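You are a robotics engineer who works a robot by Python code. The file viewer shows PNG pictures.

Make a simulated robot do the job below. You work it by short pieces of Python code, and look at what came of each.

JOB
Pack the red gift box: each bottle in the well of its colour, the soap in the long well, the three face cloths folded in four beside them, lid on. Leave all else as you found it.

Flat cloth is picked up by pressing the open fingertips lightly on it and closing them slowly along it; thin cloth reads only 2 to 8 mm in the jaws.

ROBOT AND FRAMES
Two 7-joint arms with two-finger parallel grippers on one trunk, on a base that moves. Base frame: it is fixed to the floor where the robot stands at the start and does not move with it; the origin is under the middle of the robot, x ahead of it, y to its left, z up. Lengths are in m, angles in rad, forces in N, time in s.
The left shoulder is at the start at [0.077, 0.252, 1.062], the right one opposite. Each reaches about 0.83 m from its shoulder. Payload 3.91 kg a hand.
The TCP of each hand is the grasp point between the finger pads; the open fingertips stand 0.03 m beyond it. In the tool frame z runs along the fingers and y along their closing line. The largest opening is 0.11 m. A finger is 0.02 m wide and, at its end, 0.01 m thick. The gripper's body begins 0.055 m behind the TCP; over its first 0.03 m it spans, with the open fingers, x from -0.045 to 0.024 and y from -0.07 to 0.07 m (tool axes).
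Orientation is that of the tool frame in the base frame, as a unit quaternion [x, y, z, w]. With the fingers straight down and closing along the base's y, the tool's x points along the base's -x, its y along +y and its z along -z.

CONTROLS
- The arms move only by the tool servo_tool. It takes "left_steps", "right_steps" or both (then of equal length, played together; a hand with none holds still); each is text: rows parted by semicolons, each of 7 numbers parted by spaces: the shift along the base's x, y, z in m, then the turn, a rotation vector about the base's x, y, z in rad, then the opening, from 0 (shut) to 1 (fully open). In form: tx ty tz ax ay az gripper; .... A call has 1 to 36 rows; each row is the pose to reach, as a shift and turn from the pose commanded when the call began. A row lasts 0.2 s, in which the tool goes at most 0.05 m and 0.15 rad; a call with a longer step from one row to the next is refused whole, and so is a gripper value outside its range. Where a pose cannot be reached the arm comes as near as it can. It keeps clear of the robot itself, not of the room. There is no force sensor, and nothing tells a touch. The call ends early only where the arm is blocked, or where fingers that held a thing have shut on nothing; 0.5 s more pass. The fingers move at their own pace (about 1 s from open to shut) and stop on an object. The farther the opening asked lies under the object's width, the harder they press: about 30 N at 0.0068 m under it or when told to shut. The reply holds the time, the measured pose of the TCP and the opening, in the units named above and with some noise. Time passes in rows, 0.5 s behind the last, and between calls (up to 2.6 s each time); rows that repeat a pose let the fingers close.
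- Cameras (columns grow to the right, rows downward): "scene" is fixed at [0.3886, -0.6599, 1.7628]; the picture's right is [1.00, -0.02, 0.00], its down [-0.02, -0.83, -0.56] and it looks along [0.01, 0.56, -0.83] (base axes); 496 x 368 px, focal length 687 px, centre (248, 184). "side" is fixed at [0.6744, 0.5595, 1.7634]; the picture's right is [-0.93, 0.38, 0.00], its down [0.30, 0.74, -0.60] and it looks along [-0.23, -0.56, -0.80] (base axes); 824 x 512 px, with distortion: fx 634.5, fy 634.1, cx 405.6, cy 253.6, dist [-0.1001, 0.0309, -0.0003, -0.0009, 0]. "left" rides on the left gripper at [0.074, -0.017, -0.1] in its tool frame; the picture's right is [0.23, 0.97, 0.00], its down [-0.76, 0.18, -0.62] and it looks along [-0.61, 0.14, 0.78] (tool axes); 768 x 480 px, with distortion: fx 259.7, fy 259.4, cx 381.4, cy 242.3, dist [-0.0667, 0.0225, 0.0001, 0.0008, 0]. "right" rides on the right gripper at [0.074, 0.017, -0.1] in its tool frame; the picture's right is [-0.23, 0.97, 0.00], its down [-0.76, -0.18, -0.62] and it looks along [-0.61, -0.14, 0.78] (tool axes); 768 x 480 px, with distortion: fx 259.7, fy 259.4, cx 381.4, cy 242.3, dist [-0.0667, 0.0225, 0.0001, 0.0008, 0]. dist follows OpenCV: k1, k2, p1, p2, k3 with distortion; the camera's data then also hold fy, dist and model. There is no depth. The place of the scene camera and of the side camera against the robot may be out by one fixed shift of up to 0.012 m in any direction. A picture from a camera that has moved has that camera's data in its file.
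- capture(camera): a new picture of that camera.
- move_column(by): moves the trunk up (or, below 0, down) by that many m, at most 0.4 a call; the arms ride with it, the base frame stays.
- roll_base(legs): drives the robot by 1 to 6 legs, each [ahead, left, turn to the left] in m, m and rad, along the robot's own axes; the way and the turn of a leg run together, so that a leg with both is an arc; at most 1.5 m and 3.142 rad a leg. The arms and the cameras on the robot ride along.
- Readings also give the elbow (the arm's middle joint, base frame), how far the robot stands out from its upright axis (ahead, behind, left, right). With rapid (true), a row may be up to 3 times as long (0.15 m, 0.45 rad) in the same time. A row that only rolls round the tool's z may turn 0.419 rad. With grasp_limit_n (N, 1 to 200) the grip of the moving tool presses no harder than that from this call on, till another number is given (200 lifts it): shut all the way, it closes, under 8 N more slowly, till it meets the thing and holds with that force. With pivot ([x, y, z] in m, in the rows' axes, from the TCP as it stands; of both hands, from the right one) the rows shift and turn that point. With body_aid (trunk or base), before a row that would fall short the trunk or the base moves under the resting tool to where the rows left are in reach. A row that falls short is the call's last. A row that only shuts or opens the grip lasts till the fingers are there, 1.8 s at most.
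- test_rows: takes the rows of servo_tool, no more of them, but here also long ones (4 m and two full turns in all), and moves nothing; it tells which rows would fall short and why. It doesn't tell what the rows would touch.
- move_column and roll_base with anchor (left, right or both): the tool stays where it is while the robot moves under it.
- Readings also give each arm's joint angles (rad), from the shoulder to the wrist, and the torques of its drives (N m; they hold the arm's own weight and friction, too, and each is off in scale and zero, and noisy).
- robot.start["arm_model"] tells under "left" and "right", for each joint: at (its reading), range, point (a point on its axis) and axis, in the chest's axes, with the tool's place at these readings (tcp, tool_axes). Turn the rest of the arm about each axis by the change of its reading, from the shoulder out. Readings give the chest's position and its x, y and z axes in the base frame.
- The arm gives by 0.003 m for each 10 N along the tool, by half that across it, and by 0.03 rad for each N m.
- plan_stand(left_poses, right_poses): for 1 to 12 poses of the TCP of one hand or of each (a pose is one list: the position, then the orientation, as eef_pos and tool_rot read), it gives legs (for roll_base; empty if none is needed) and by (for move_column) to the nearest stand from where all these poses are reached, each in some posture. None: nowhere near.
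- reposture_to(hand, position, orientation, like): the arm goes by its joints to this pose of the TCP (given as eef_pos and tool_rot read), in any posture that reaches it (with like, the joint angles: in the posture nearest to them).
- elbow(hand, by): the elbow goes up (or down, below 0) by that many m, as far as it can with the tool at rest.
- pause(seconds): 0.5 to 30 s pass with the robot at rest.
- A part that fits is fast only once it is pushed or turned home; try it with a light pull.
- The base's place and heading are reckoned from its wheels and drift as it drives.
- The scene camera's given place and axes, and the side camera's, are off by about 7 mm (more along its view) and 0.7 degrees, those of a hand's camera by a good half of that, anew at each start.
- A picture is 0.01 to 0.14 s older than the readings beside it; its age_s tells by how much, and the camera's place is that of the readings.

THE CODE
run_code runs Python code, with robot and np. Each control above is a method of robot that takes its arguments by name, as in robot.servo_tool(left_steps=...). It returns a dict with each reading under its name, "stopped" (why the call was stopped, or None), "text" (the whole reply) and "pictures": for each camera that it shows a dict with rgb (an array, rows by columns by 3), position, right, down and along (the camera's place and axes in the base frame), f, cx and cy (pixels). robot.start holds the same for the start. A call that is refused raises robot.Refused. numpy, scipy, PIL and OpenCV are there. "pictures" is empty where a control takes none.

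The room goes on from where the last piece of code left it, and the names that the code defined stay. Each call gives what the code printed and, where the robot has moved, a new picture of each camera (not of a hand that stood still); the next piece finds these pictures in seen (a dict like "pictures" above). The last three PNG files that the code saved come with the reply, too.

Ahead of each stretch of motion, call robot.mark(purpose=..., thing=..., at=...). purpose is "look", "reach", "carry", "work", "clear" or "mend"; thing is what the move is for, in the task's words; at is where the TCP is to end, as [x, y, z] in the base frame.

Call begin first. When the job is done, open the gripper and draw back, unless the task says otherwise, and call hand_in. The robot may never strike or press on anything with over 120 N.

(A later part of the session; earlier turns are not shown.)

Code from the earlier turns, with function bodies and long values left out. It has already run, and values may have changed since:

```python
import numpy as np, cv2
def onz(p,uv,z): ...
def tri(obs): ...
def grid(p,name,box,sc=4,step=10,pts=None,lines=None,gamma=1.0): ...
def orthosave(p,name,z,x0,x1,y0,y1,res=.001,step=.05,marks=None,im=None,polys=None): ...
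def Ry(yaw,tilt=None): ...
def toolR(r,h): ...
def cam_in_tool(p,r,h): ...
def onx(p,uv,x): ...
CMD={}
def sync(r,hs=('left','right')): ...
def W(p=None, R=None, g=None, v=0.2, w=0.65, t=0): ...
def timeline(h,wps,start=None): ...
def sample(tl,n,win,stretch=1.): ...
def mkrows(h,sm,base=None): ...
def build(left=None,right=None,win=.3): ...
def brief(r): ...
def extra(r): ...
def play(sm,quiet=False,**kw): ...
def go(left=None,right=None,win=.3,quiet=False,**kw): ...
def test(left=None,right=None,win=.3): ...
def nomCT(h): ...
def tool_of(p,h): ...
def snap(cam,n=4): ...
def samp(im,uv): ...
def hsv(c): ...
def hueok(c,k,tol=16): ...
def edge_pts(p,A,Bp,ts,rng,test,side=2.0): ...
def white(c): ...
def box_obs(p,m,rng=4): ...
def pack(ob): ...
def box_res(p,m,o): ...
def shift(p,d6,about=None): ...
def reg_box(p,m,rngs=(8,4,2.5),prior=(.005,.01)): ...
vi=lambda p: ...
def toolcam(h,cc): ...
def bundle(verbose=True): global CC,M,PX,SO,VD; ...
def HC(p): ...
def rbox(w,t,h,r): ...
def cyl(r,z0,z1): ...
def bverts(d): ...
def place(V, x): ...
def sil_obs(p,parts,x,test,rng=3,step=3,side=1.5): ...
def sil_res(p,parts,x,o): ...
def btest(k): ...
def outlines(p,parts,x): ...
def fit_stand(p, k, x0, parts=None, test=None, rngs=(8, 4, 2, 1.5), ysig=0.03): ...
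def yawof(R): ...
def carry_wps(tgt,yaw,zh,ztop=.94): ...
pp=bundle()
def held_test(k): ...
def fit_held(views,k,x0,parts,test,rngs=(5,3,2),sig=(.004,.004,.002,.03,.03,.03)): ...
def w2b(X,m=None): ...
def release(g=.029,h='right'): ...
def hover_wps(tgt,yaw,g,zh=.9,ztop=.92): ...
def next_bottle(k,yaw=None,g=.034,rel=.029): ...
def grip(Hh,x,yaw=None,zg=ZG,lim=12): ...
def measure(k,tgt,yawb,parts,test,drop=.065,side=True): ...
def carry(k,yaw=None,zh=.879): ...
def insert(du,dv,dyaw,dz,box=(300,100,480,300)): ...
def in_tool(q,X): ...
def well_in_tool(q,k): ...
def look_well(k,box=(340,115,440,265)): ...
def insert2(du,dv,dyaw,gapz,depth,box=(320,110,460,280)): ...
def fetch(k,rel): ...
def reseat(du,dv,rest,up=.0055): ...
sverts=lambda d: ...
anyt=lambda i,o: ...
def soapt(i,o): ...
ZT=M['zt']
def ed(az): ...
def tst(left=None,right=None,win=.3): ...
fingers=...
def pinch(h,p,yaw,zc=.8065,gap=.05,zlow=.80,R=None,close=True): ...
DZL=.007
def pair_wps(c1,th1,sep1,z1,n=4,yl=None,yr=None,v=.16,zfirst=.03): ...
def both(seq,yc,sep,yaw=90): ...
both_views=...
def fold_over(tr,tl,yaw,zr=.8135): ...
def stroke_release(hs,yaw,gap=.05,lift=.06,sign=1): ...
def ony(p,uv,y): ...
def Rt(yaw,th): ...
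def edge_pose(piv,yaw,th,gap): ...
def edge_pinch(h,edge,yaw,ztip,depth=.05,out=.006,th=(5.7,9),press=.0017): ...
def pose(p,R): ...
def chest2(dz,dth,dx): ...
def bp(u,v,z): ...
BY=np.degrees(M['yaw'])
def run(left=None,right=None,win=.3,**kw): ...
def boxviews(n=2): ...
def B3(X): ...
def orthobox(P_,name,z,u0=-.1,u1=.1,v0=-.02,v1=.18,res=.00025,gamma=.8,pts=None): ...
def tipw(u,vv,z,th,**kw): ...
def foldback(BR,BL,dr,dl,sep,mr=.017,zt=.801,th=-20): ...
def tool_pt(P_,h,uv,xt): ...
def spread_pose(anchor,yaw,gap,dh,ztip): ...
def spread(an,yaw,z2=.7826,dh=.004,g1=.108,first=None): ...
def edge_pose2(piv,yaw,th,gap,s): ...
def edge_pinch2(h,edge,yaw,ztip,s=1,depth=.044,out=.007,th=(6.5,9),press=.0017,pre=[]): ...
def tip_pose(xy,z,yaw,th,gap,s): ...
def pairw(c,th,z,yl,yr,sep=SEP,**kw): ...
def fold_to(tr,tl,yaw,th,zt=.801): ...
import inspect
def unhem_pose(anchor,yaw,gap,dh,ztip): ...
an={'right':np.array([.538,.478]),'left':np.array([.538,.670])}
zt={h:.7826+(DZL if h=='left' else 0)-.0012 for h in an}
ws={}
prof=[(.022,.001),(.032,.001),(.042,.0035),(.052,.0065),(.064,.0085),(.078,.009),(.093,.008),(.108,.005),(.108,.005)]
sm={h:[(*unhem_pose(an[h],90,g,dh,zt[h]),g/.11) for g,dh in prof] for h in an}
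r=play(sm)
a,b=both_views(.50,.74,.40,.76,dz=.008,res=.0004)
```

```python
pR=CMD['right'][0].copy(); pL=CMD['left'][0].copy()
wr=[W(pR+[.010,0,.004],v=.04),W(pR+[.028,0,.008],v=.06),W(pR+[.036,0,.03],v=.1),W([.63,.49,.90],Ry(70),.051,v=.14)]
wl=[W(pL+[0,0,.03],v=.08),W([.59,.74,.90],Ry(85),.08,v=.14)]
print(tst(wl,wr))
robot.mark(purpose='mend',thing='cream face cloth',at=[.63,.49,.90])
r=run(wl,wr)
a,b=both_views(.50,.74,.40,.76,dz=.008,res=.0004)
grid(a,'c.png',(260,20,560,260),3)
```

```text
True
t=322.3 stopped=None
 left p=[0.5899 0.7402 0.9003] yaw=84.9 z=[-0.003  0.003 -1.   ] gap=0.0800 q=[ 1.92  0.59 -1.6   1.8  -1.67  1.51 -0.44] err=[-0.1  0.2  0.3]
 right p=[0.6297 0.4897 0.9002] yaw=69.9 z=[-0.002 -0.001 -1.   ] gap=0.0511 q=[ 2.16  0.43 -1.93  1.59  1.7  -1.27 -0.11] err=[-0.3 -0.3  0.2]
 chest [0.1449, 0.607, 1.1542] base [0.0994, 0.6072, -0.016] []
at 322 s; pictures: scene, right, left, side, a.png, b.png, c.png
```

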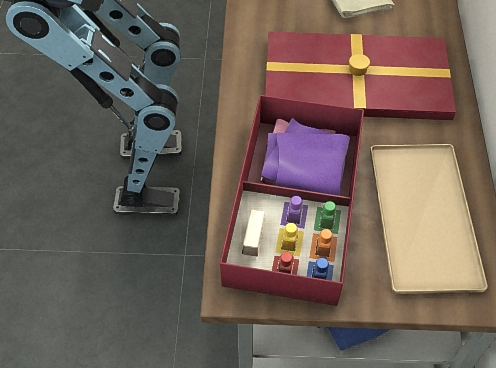

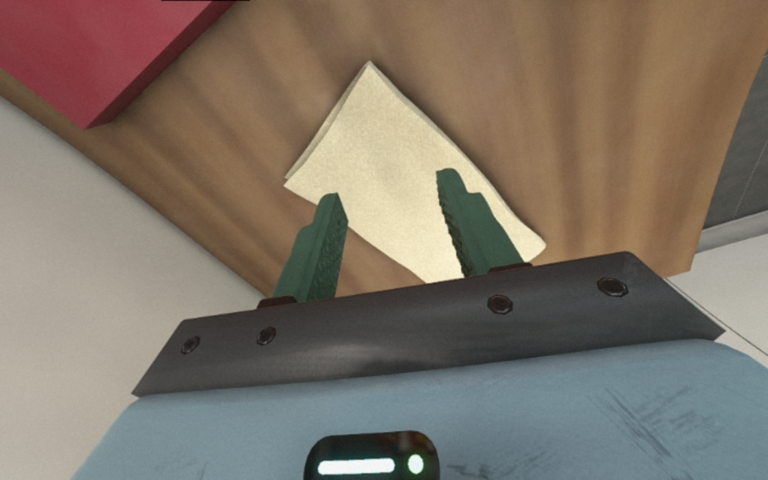

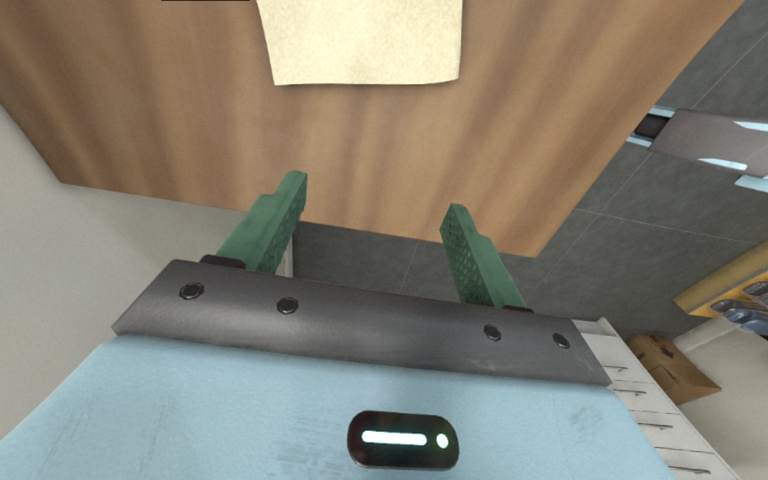

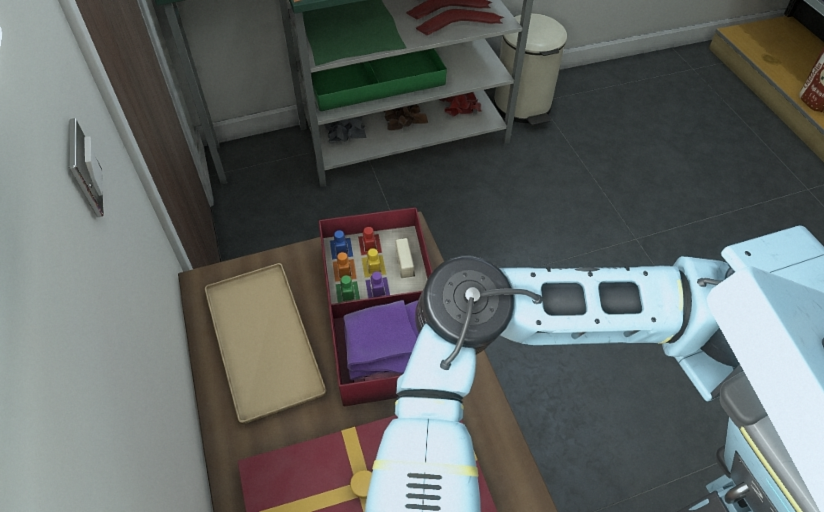

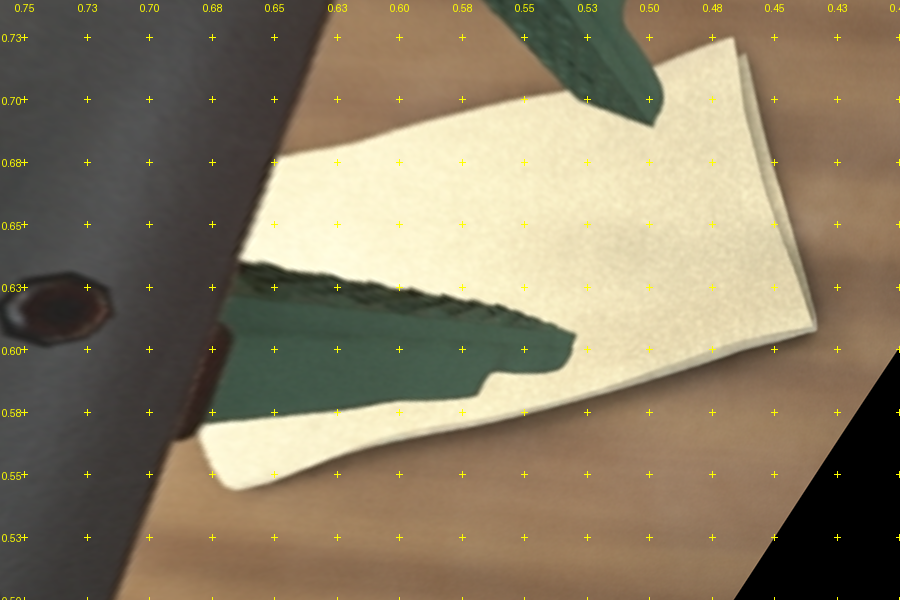

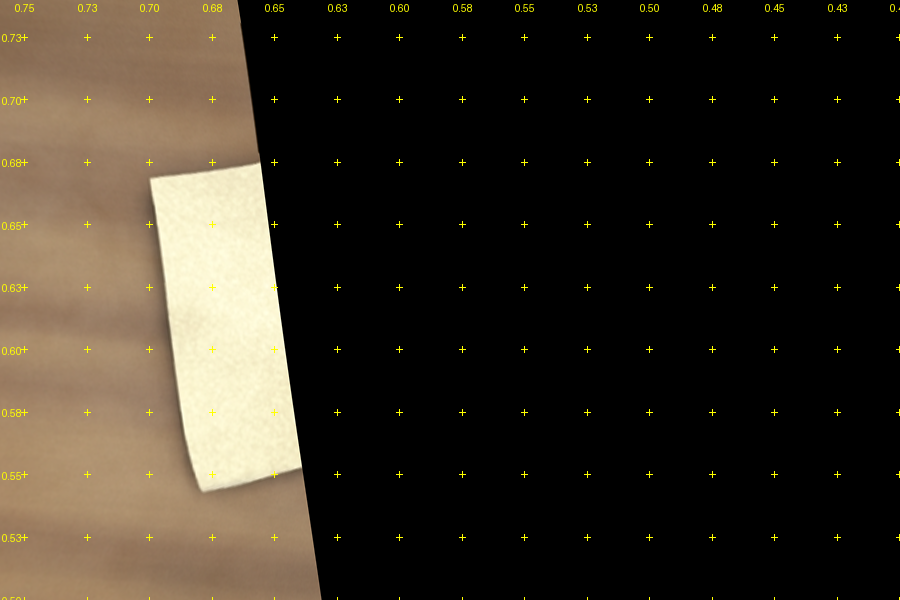

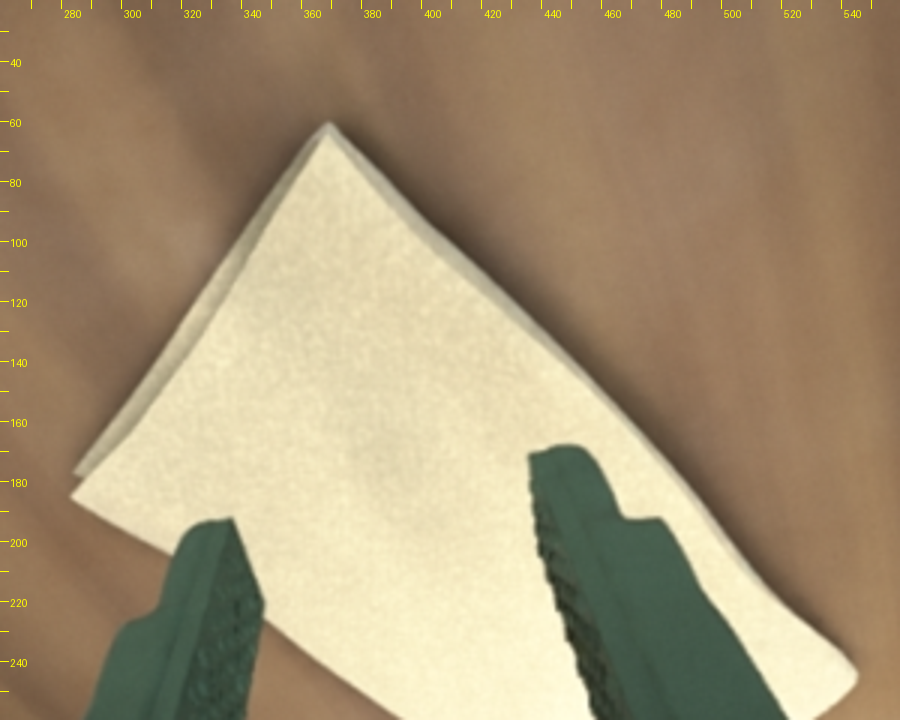

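```python
edge=np.array([.606,.690]); yw=11
piv=np.r_[edge-.044*ed(yw+90),.7826-.0017]
p0,R0=edge_pose2(piv,yw,6.5,.051,-1); p1,R1=edge_pose2(piv,yw,9,.012,-1)
print(p0,p1)
wl=[W([.52,.93,.96],Ry(60),.08,v=.2)]
wr=[W([.62,.56,.90],Ry(45),.051,v=.14),W(p0+[0,0,.03],R0,.051,v=.14),W(p0),W(p1,R1)]
print(tst(wl,wr))
path=[W([.63,.58,.98],Ry(8)),W([.62,.47,1.09],Ry(2)),W([.52,.29,1.143],Ry(-8)),W(bp(0,.06,1.143),Ry(BY)),W(bp(0,.04,1.117)),W(bp(0,.02,1.086)),W(bp(0,.02,1.06)),W(bp(0,.14,.96)),W(bp(0,.06,.885),Rt(BY,20))]
print(tst(wl,wr+path))
print(bp(0,.02,1.1), bp(0,.168,1.))
A,S1,S0=boxviews(3)
```

```text
[0.6089 0.675  0.8078] [0.6124 0.6572 0.8096]
True
True
[ 0.4843 -0.008   1.1   ] [0.5159 0.1366 1.    ]
at 322 s; pictures: scene, side, a.png, b.png, c.png
```

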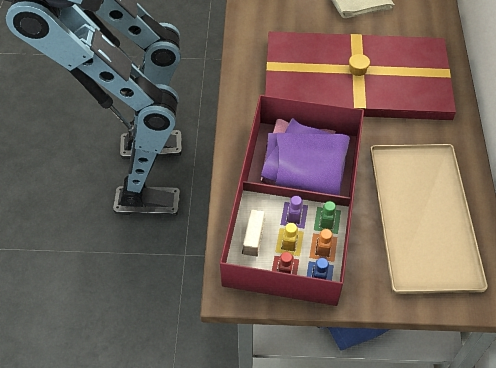

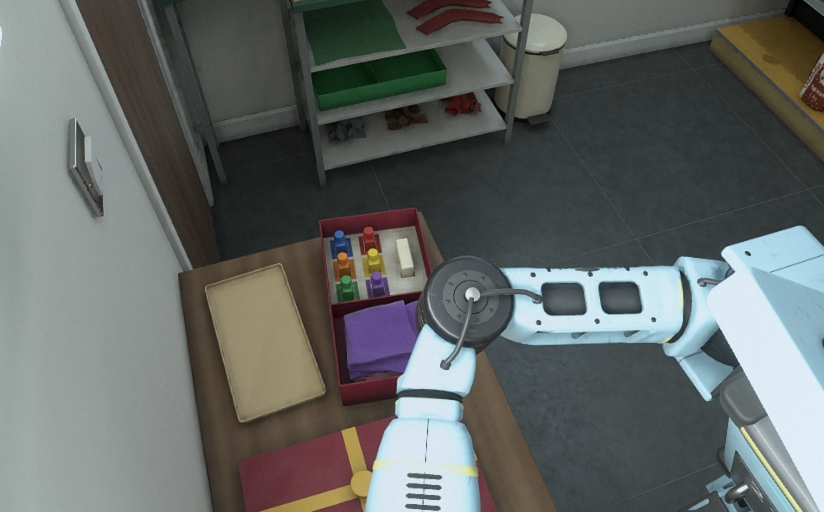

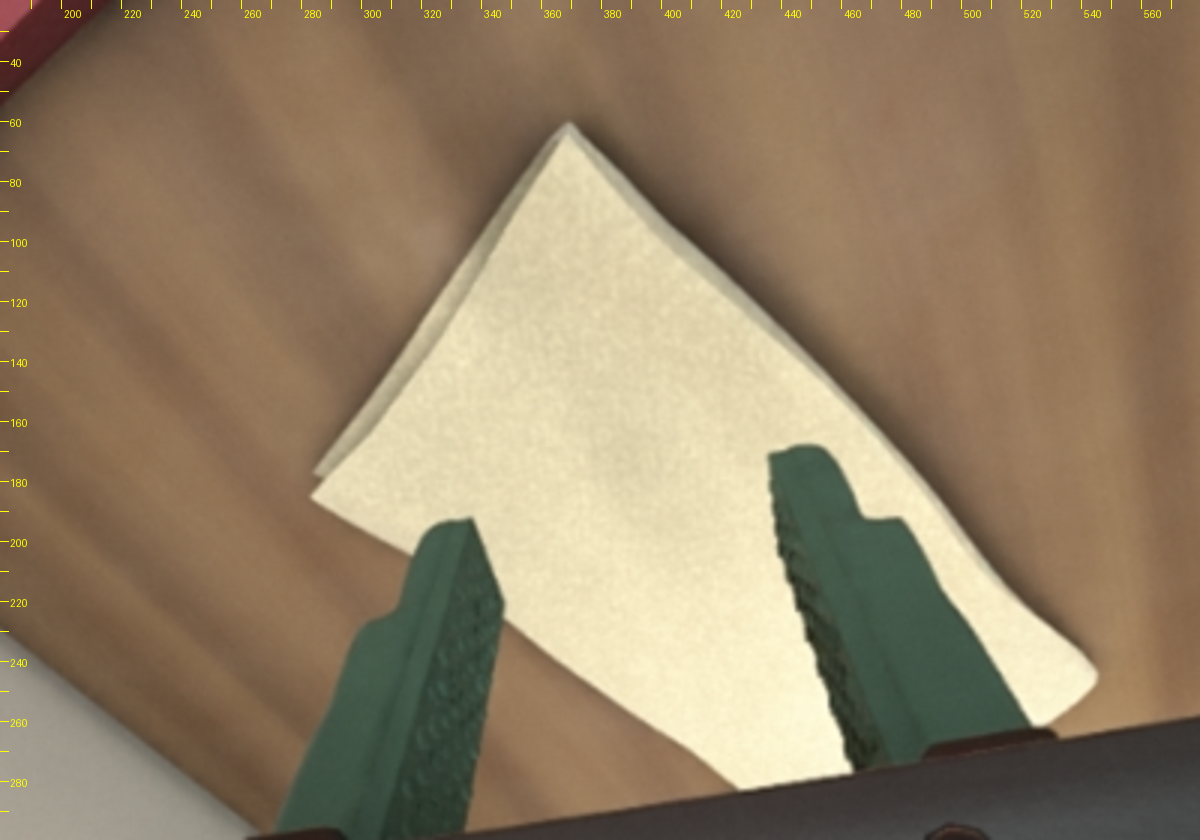

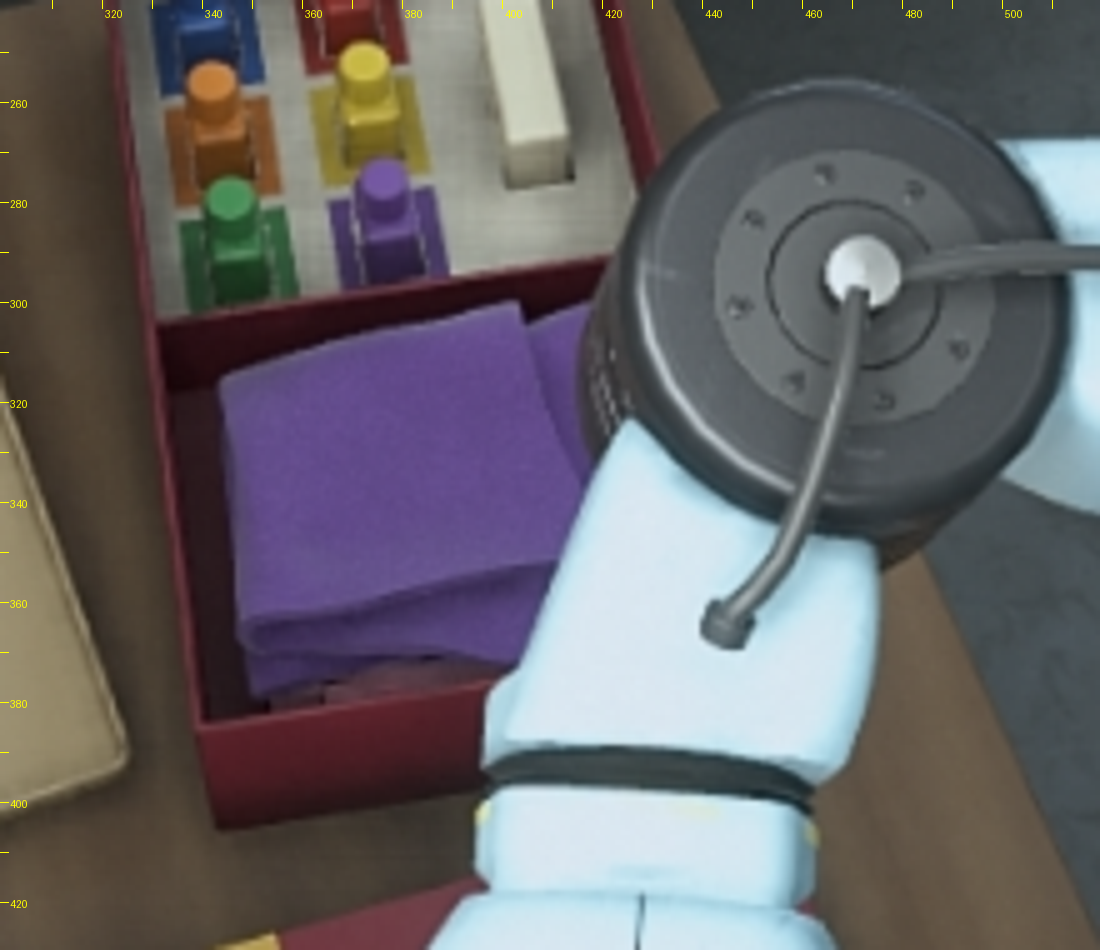

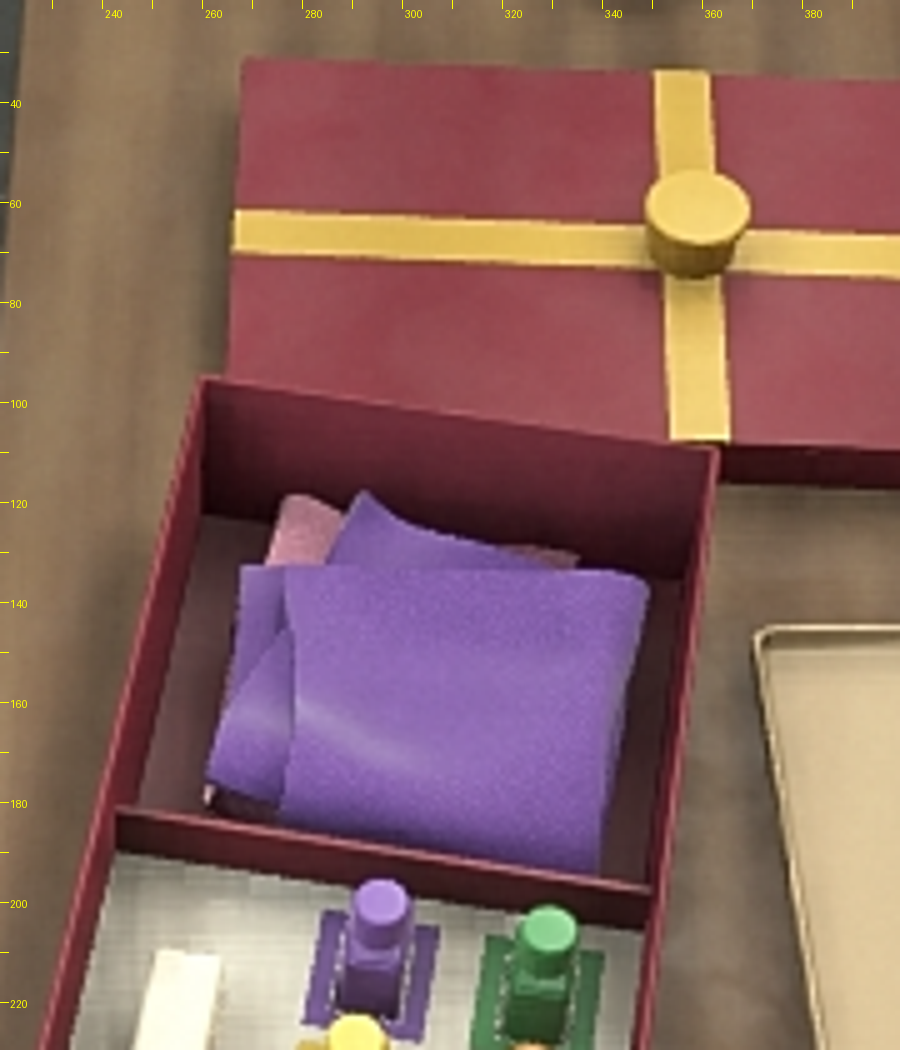

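```python
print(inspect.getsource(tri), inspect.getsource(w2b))
for s0,s1 in [((349,137),(346,363)),((339,192),(342,316)),((276,183),(403,300))]:
    try:
        X=tri([S0,S1],[s0,s1]); print(X)
    except Exception as e: print(e)
```

```text
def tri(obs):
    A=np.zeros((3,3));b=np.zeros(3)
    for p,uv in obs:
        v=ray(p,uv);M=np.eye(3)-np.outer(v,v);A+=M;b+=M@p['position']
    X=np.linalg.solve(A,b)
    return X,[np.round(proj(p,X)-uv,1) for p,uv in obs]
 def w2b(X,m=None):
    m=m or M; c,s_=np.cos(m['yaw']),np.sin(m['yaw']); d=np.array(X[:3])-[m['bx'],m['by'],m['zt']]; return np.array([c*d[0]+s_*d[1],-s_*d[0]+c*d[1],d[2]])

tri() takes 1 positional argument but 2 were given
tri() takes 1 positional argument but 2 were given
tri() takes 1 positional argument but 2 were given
at 322 s; pictures: none, as the robot has not moved
```

```python
for s0,s1 in [((349,137),(346,363)),((339,192),(342,316)),((276,183),(403,300))]:
    X,e=tri([(S0,np.array(s0)),(S1,np.array(s1))]); print(X,w2b(X),e)
# timing: left leaves first, right follows
wl=[W([.55,.88,.95],Ry(75),.08,v=.22),W([.50,.95,.98],Ry(65),.08,v=.18)]
wr=[W([.625,.53,.90],Ry(50),.051,v=.1,t=.7),W([.612,.64,.875],Rt(20,-4),.051,v=.14),W(p0+[0,0,.04],R0,.051,v=.1)]
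sm=build(wl,wr)
print([round(float(np.linalg.norm(l[0]-r_[0])),3) for l,r_ in zip(sm['left'],sm['right'])])
robot.mark(purpose='reach',thing='cream face cloth',at=[float(v) for v in p0])
r=run(wl,wr)
a=snap('right',3); orthosave(HC(a),'a.png',ZT+.007,.50,.74,.56,.78,res=.0003,step=.02,polys=fingers(p0[:2]-.0034*ed(101),11,.051),marks=[edge])
```

```text
[0.5825 0.0776 0.8314] [0.0762 0.1222 0.0549] [array([0.5, 0.1]), array([ 0.5, -0.1])]
[ 0.5568 -0.0229  0.8105] [0.0725 0.0185 0.034 ] [array([0.5, 0.1]), array([ 0.5, -0.1])]
[ 0.4495 -0.0076  0.8207] [-0.0357  0.0106  0.0442] [array([-0.5, -0.1]), array([-0.5,  0.1])]
[0.263, 0.288, 0.317, 0.346, 0.364, 0.372, 0.377, 0.365, 0.346, 0.335, 0.327, 0.324]
t=325.2 stopped=None
 left p=[0.4997 0.95   0.9805] yaw=65.3 z=[ 0.005  0.003 -1.   ] gap=0.0800 q=[ 2.04  1.3  -1.5   2.19 -1.52  1.64 -1.1 ] err=[-0.3  0.   0.5]
 right p=[0.6088 0.6742 0.8485] yaw=10.9 z=[ 0.021 -0.112 -0.993] gap=0.0511 q=[ 2.05 -0.16 -1.98  1.15  1.72 -1.31  1.08] err=[-0.1 -0.8  0.7]
 chest [0.145, 0.6071, 1.154] base [0.0994, 0.6072, -0.016] []
at 325 s; pictures: scene, right, left, side, a.png
```

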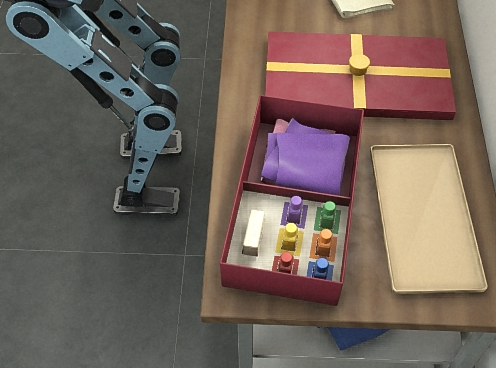

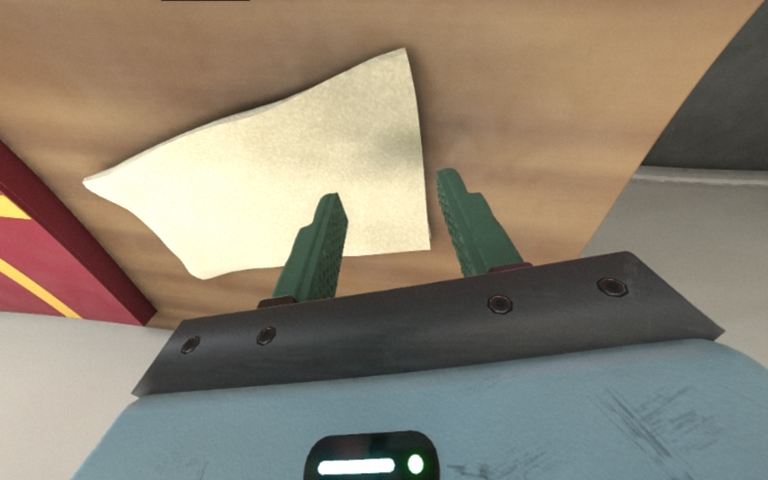

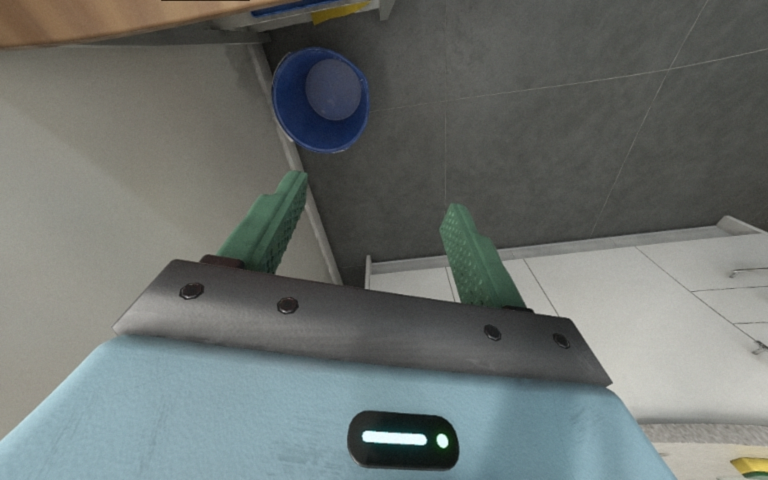

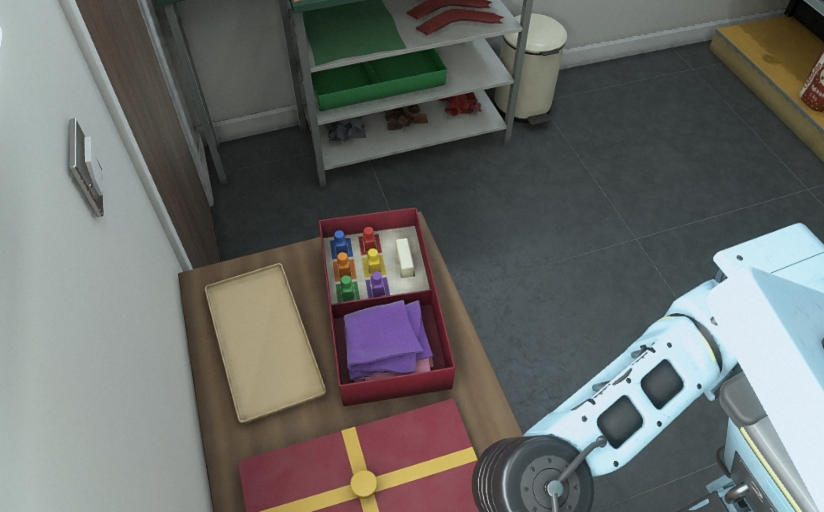

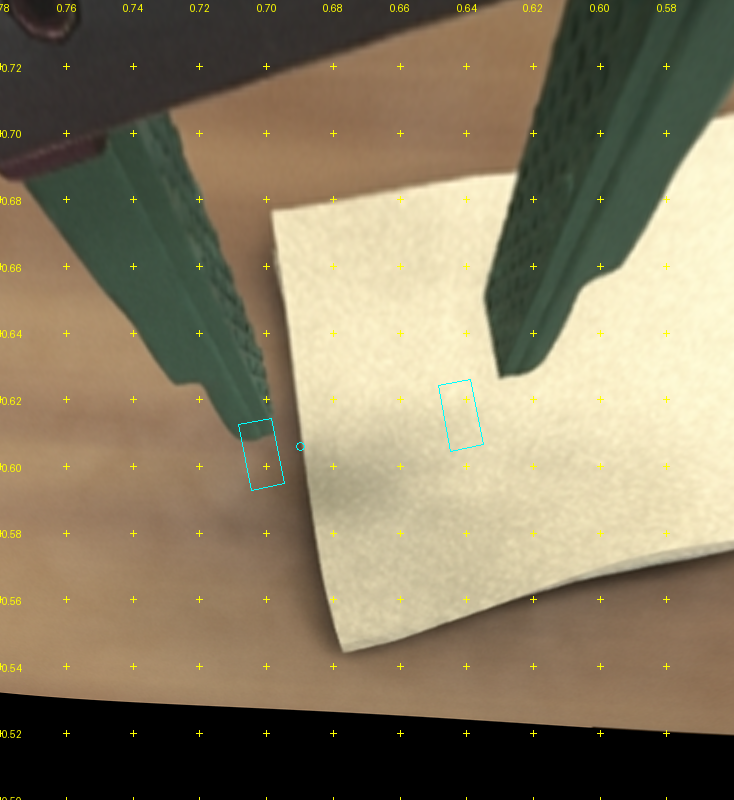

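```python
robot.mark(purpose='reach',thing='cream face cloth',at=[float(v) for v in p0])
r=edge_pinch2('right',np.array([.608,.6885]),10.5,.7826,s=-1)
```

```text
press 2.5
t=328.8 stopped=None
 left p=[0.4993 0.9501 0.9805] yaw=65.3 z=[ 0.005  0.003 -1.   ] gap=0.0800 q=[ 2.04  1.3  -1.5   2.19 -1.53  1.63 -1.1 ] err=[-0.7  0.1  0.5]
 right p=[0.6146 0.656  0.8127] yaw=10.4 z=[ 0.028 -0.152 -0.988] gap=0.0086 q=[ 1.99 -0.16 -2.04  1.11  1.68 -1.28  1.07] err=[0.5 0.3 3.1]
 chest [0.1443, 0.6071, 1.1548] base [0.0994, 0.6072, -0.016] []
at 329 s; pictures: scene, right, side, a.png, b.png
```

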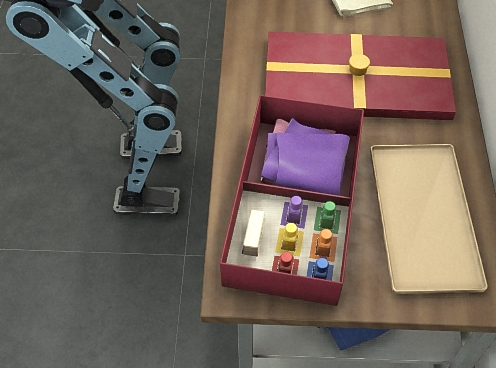

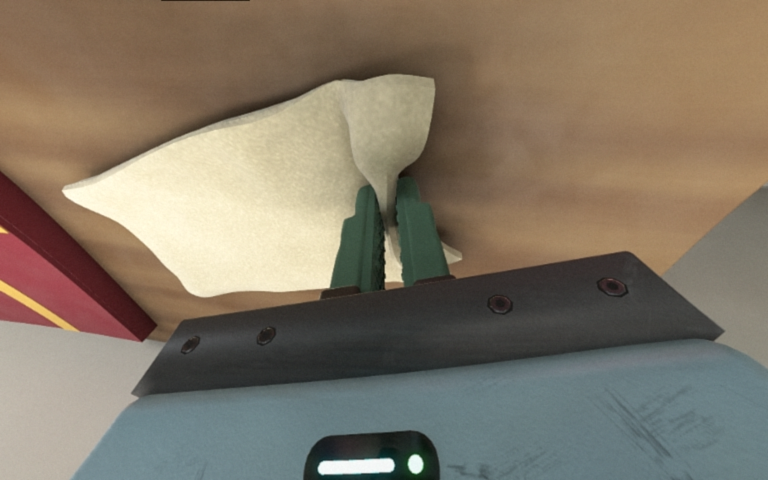

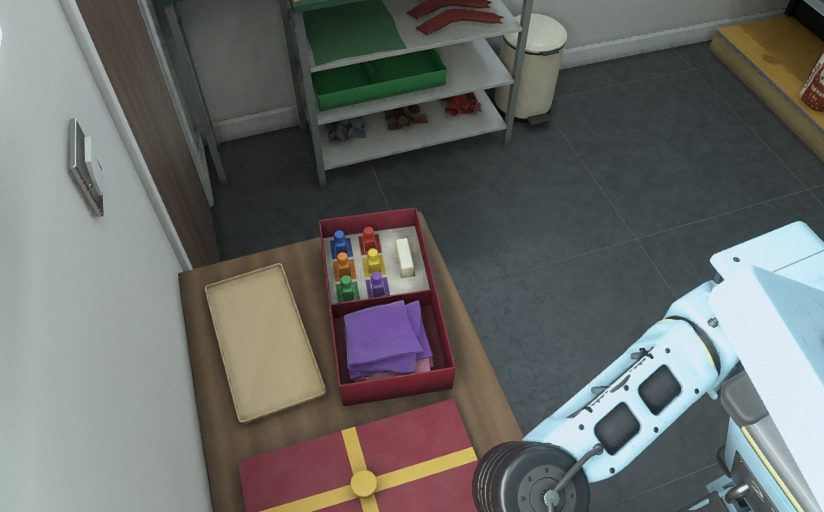

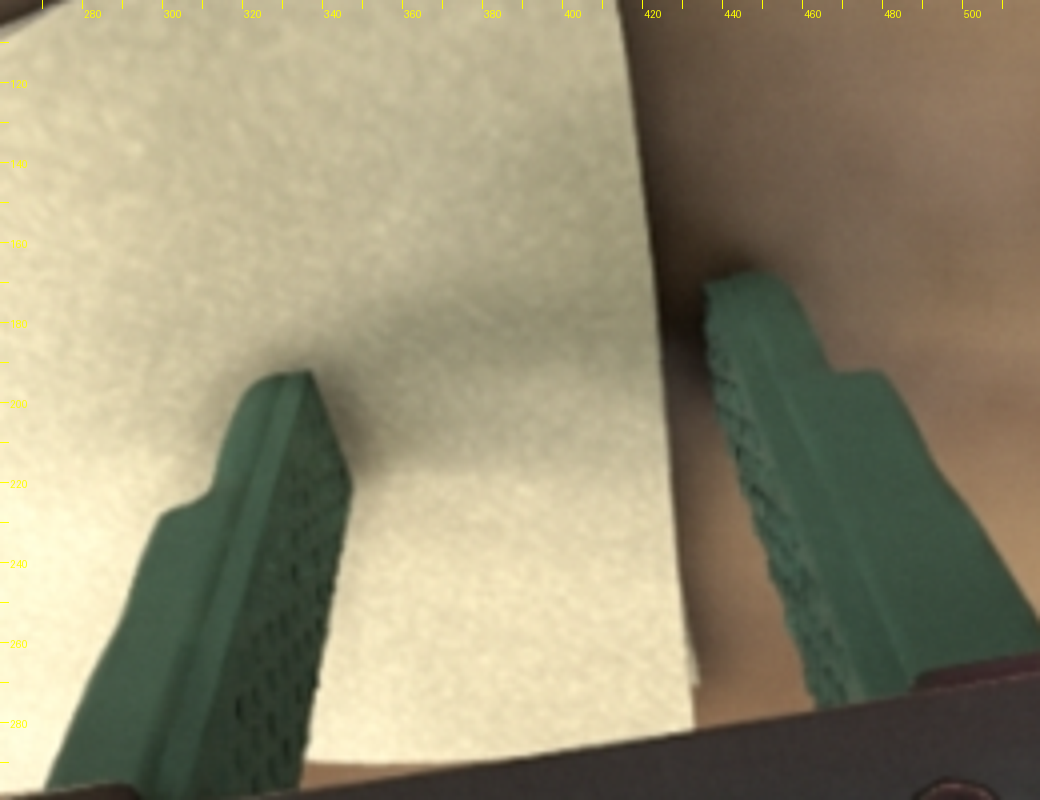

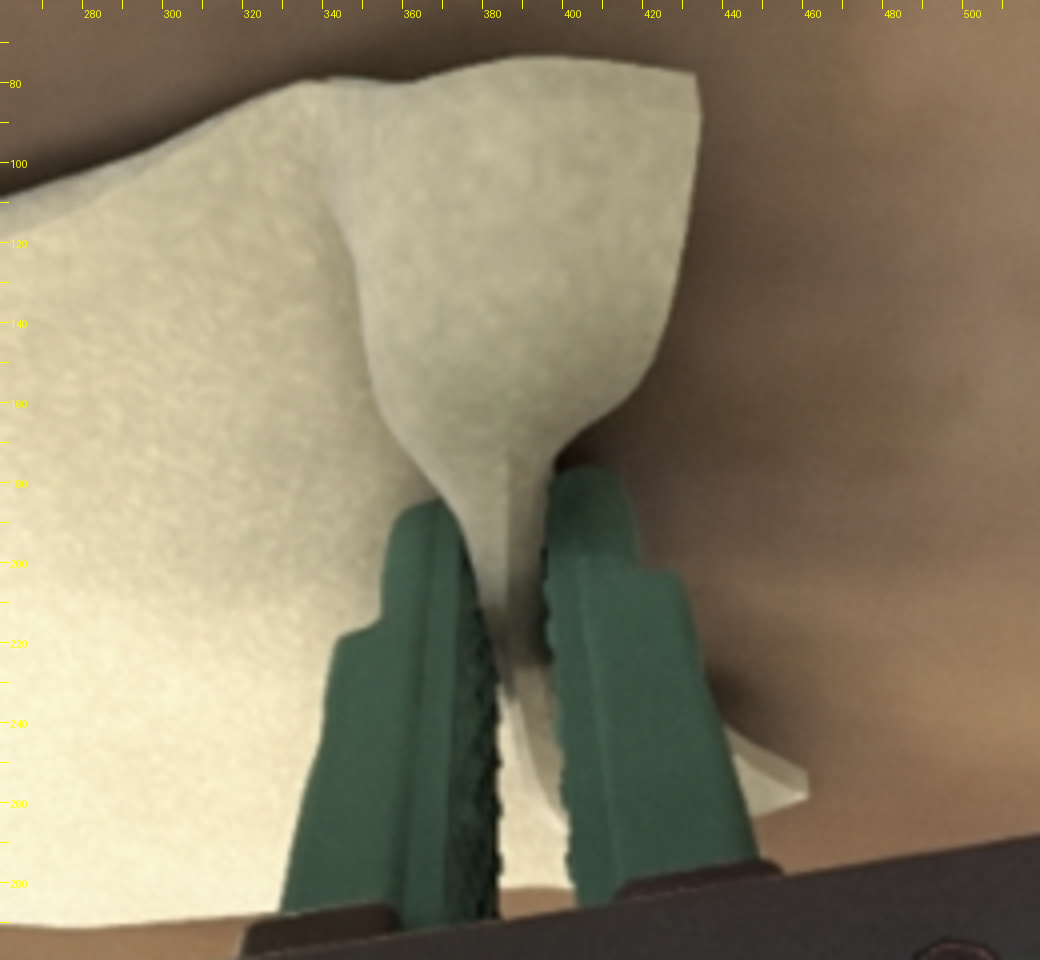

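```python
p=CMD['right'][0].copy()
ws=[W(p+[0.002,-.008,.03],v=.08),W([.635,.585,.95],Ry(10),v=.16),W([.65,.50,1.06],Ry(7),v=.18),W([.63,.43,1.11],Ry(3),v=.16),W([.54,.27,1.143],Ry(-8),v=.2),W(bp(.003,.10,1.143),Ry(BY),v=.16),W(bp(.003,.04,1.125),v=.07)]
robot.mark(purpose='carry',thing='cream face cloth',at=[float(v) for v in bp(0,.06,.885)])
r=run(right=ws,win=.5)
a=snap('right',2); b=snap('side',2); c=snap('scene',2)
grid(a,'a.png',(180,20,580,300),3); grid(b,'b.png',(280,180,520,430),4); grid(c,'c.png',(200,0,420,230),4)
```

```text
t=335.3 stopped=None
 left p=[0.4998 0.9499 0.9804] yaw=65.3 z=[ 0.005  0.003 -1.   ] gap=0.0800 q=[ 2.04  1.3  -1.5   2.19 -1.53  1.64 -1.1 ] err=[-0.2 -0.1  0.4]
 right p=[0.4924 0.0105 1.1255] yaw=-12.4 z=[-0.006 -0.001 -1.   ] gap=0.0076 q=[ 2.73  1.45 -1.84  1.51  1.63 -2.01  0.26] err=[ 0.9 -0.4  0.5]
 chest [0.1449, 0.6071, 1.1544] base [0.0994, 0.6072, -0.016] []
at 337 s; pictures: scene, right, side, a.png, b.png, c.png
```

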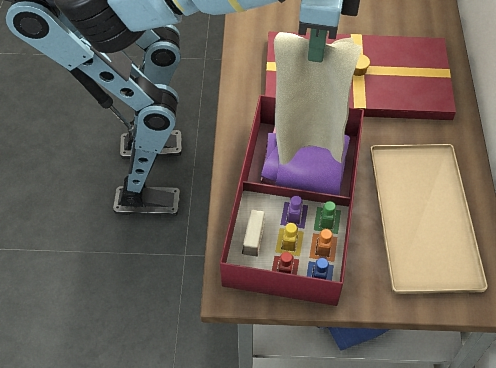

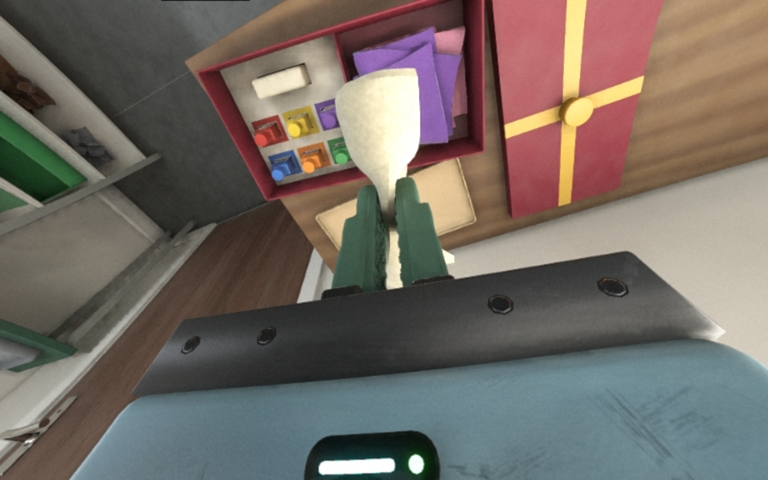

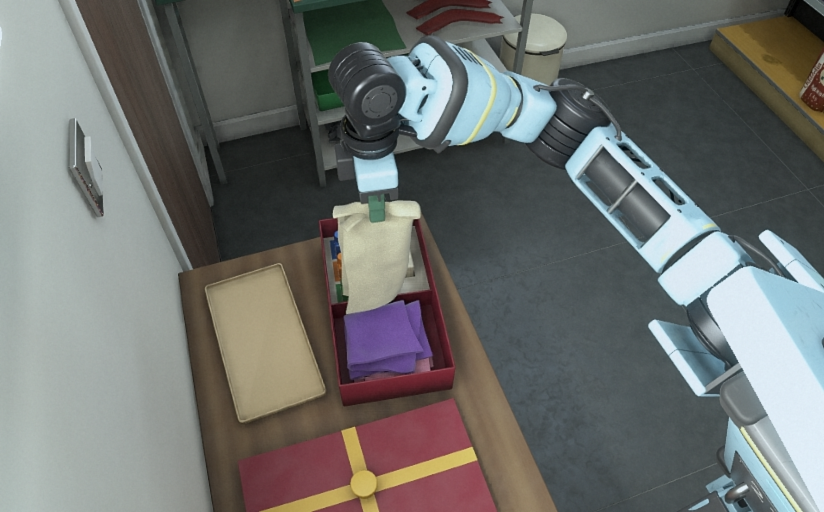

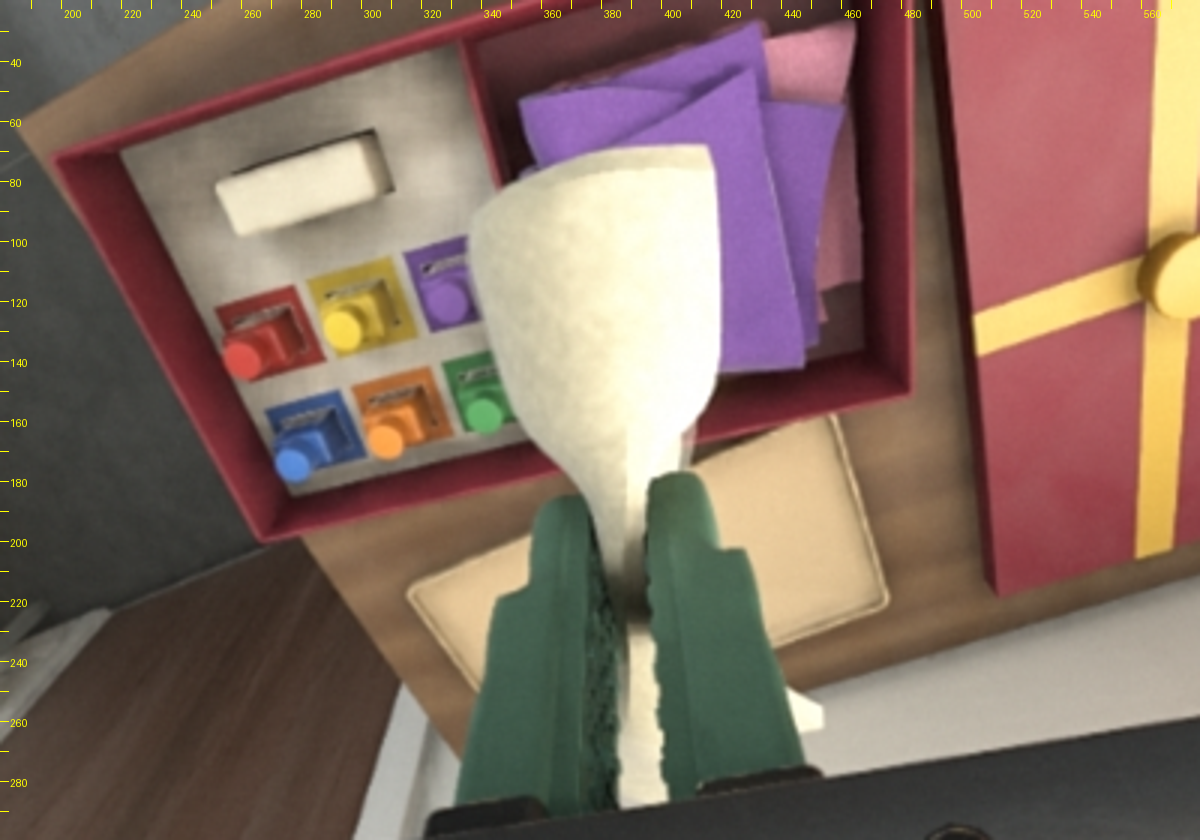

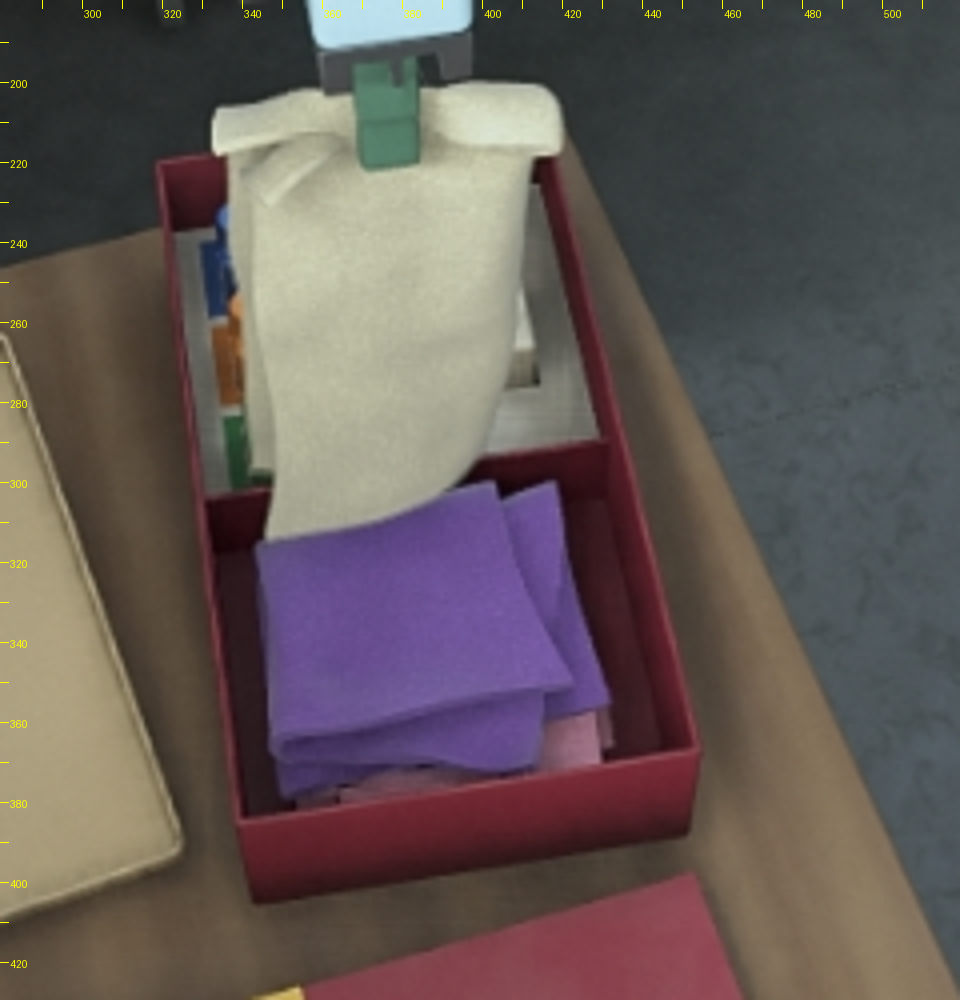

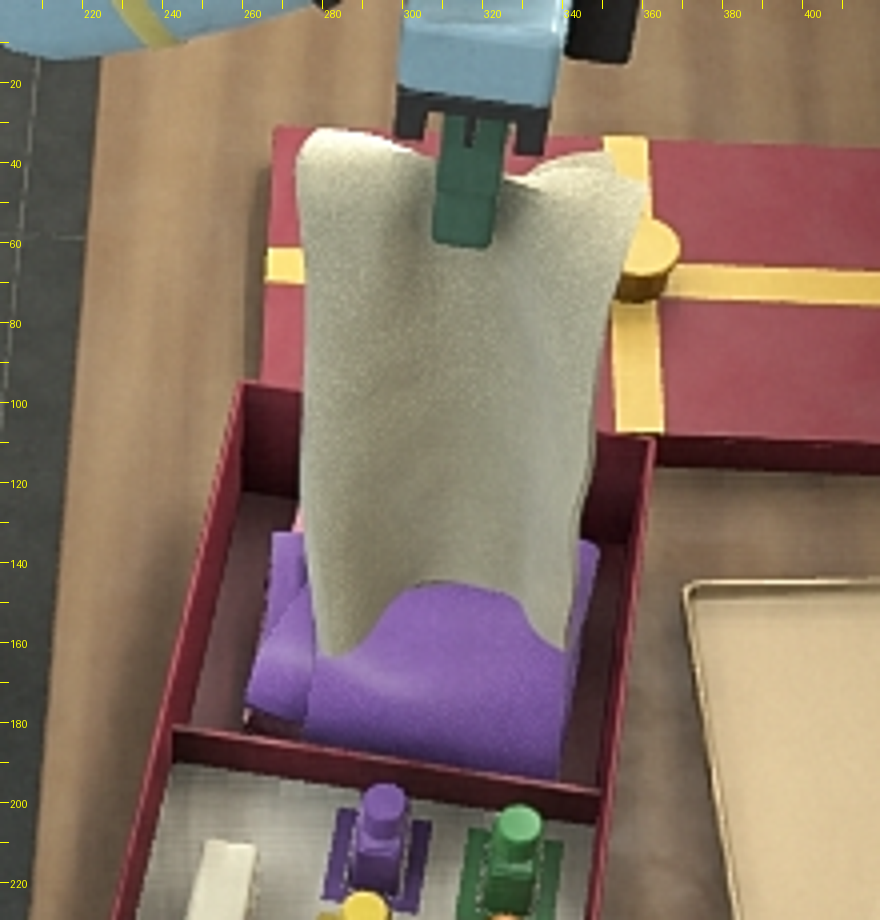

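```python
S1=pp[1]|{'rgb':b['rgb']}; S0=pp[0]|{'rgb':c['rgb']}
for s0,s1 in [((340,162),(342,297)),((282,163),(398,294)),((282,163),(396,297)),((308,145),(378,309))]:
    X,e=tri([(S0,np.array(s0)),(S1,np.array(s1))]); print(X,w2b(X),e)
for z in (.87,.88,.89): print(z,w2b(onz(S1,(346,315),z)))
print(w2b(r['right_eef_pos']))
for s0,s1 in [((314,61),(377,221))]:
    X,e=tri([(S0,np.array(s0)),(S1,np.array(s1))]); print(X,w2b(X),e)
```

```text
[ 0.5528 -0.0134  0.8826] [0.0665 0.027  0.106 ] [array([1.1, 0.2]), array([ 1.1, -0.2])]
[0.4606 0.0031 0.8618] [-0.0271  0.0234  0.0852] [array([0.6, 0.2]), array([ 0.6, -0.1])]
[0.463  0.0054 0.8578] [-0.0252  0.0261  0.0813] [array([1.9, 0.4]), array([ 1.8, -0.4])]
[0.5049 0.0274 0.8765] [0.011  0.0566 0.1   ] [array([1. , 0.2]), array([ 1. , -0.2])]
0.87 [0.0659 0.0549 0.0935]
0.88 [0.0659 0.0612 0.1035]
0.89 [0.0658 0.0675 0.1135]
[0.0024 0.0374 0.349 ]
[0.4961 0.0152 1.0828] [0.005  0.0429 0.3062] [array([-0.6, -0.1]), array([-0.6,  0.1])]
at 337 s; pictures: none, as the robot has not moved
```

```python
u0=-.003
ws=[W(bp(u0,.033,1.100),Ry(BY),v=.05),W(bp(u0,.036,1.086),v=.05),W(bp(u0,.054,1.070),v=.06),W(bp(u0,.082,1.048),v=.07),W(bp(u0,.116,1.017),v=.08),W(bp(u0,.146,.985),v=.08),W(bp(u0,.162,.962),v=.06)]
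robot.mark(purpose='work',thing='cream face cloth',at=[float(v) for v in bp(u0,.162,.962)])
r=run(right=ws,win=.3)
A,S1,S0=boxviews(2)
```

```text
t=341.5 stopped=None
 left p=[0.4997 0.9499 0.9804] yaw=65.3 z=[ 0.005  0.003 -1.   ] gap=0.0800 q=[ 2.04  1.3  -1.5   2.19 -1.53  1.64 -1.1 ] err=[-0.3 -0.1  0.4]
 right p=[0.5125 0.1311 0.9624] yaw=-12.5 z=[-0.002  0.004 -1.   ] gap=0.0076 q=[ 2.39  1.46 -1.95  1.92  1.61 -1.55  0.66] err=[ 0.8 -0.3  0.4]
 chest [0.1448, 0.6071, 1.1544] base [0.0994, 0.6072, -0.016] []
at 342 s; pictures: scene, right, side, a.png, b.png, c.png
```

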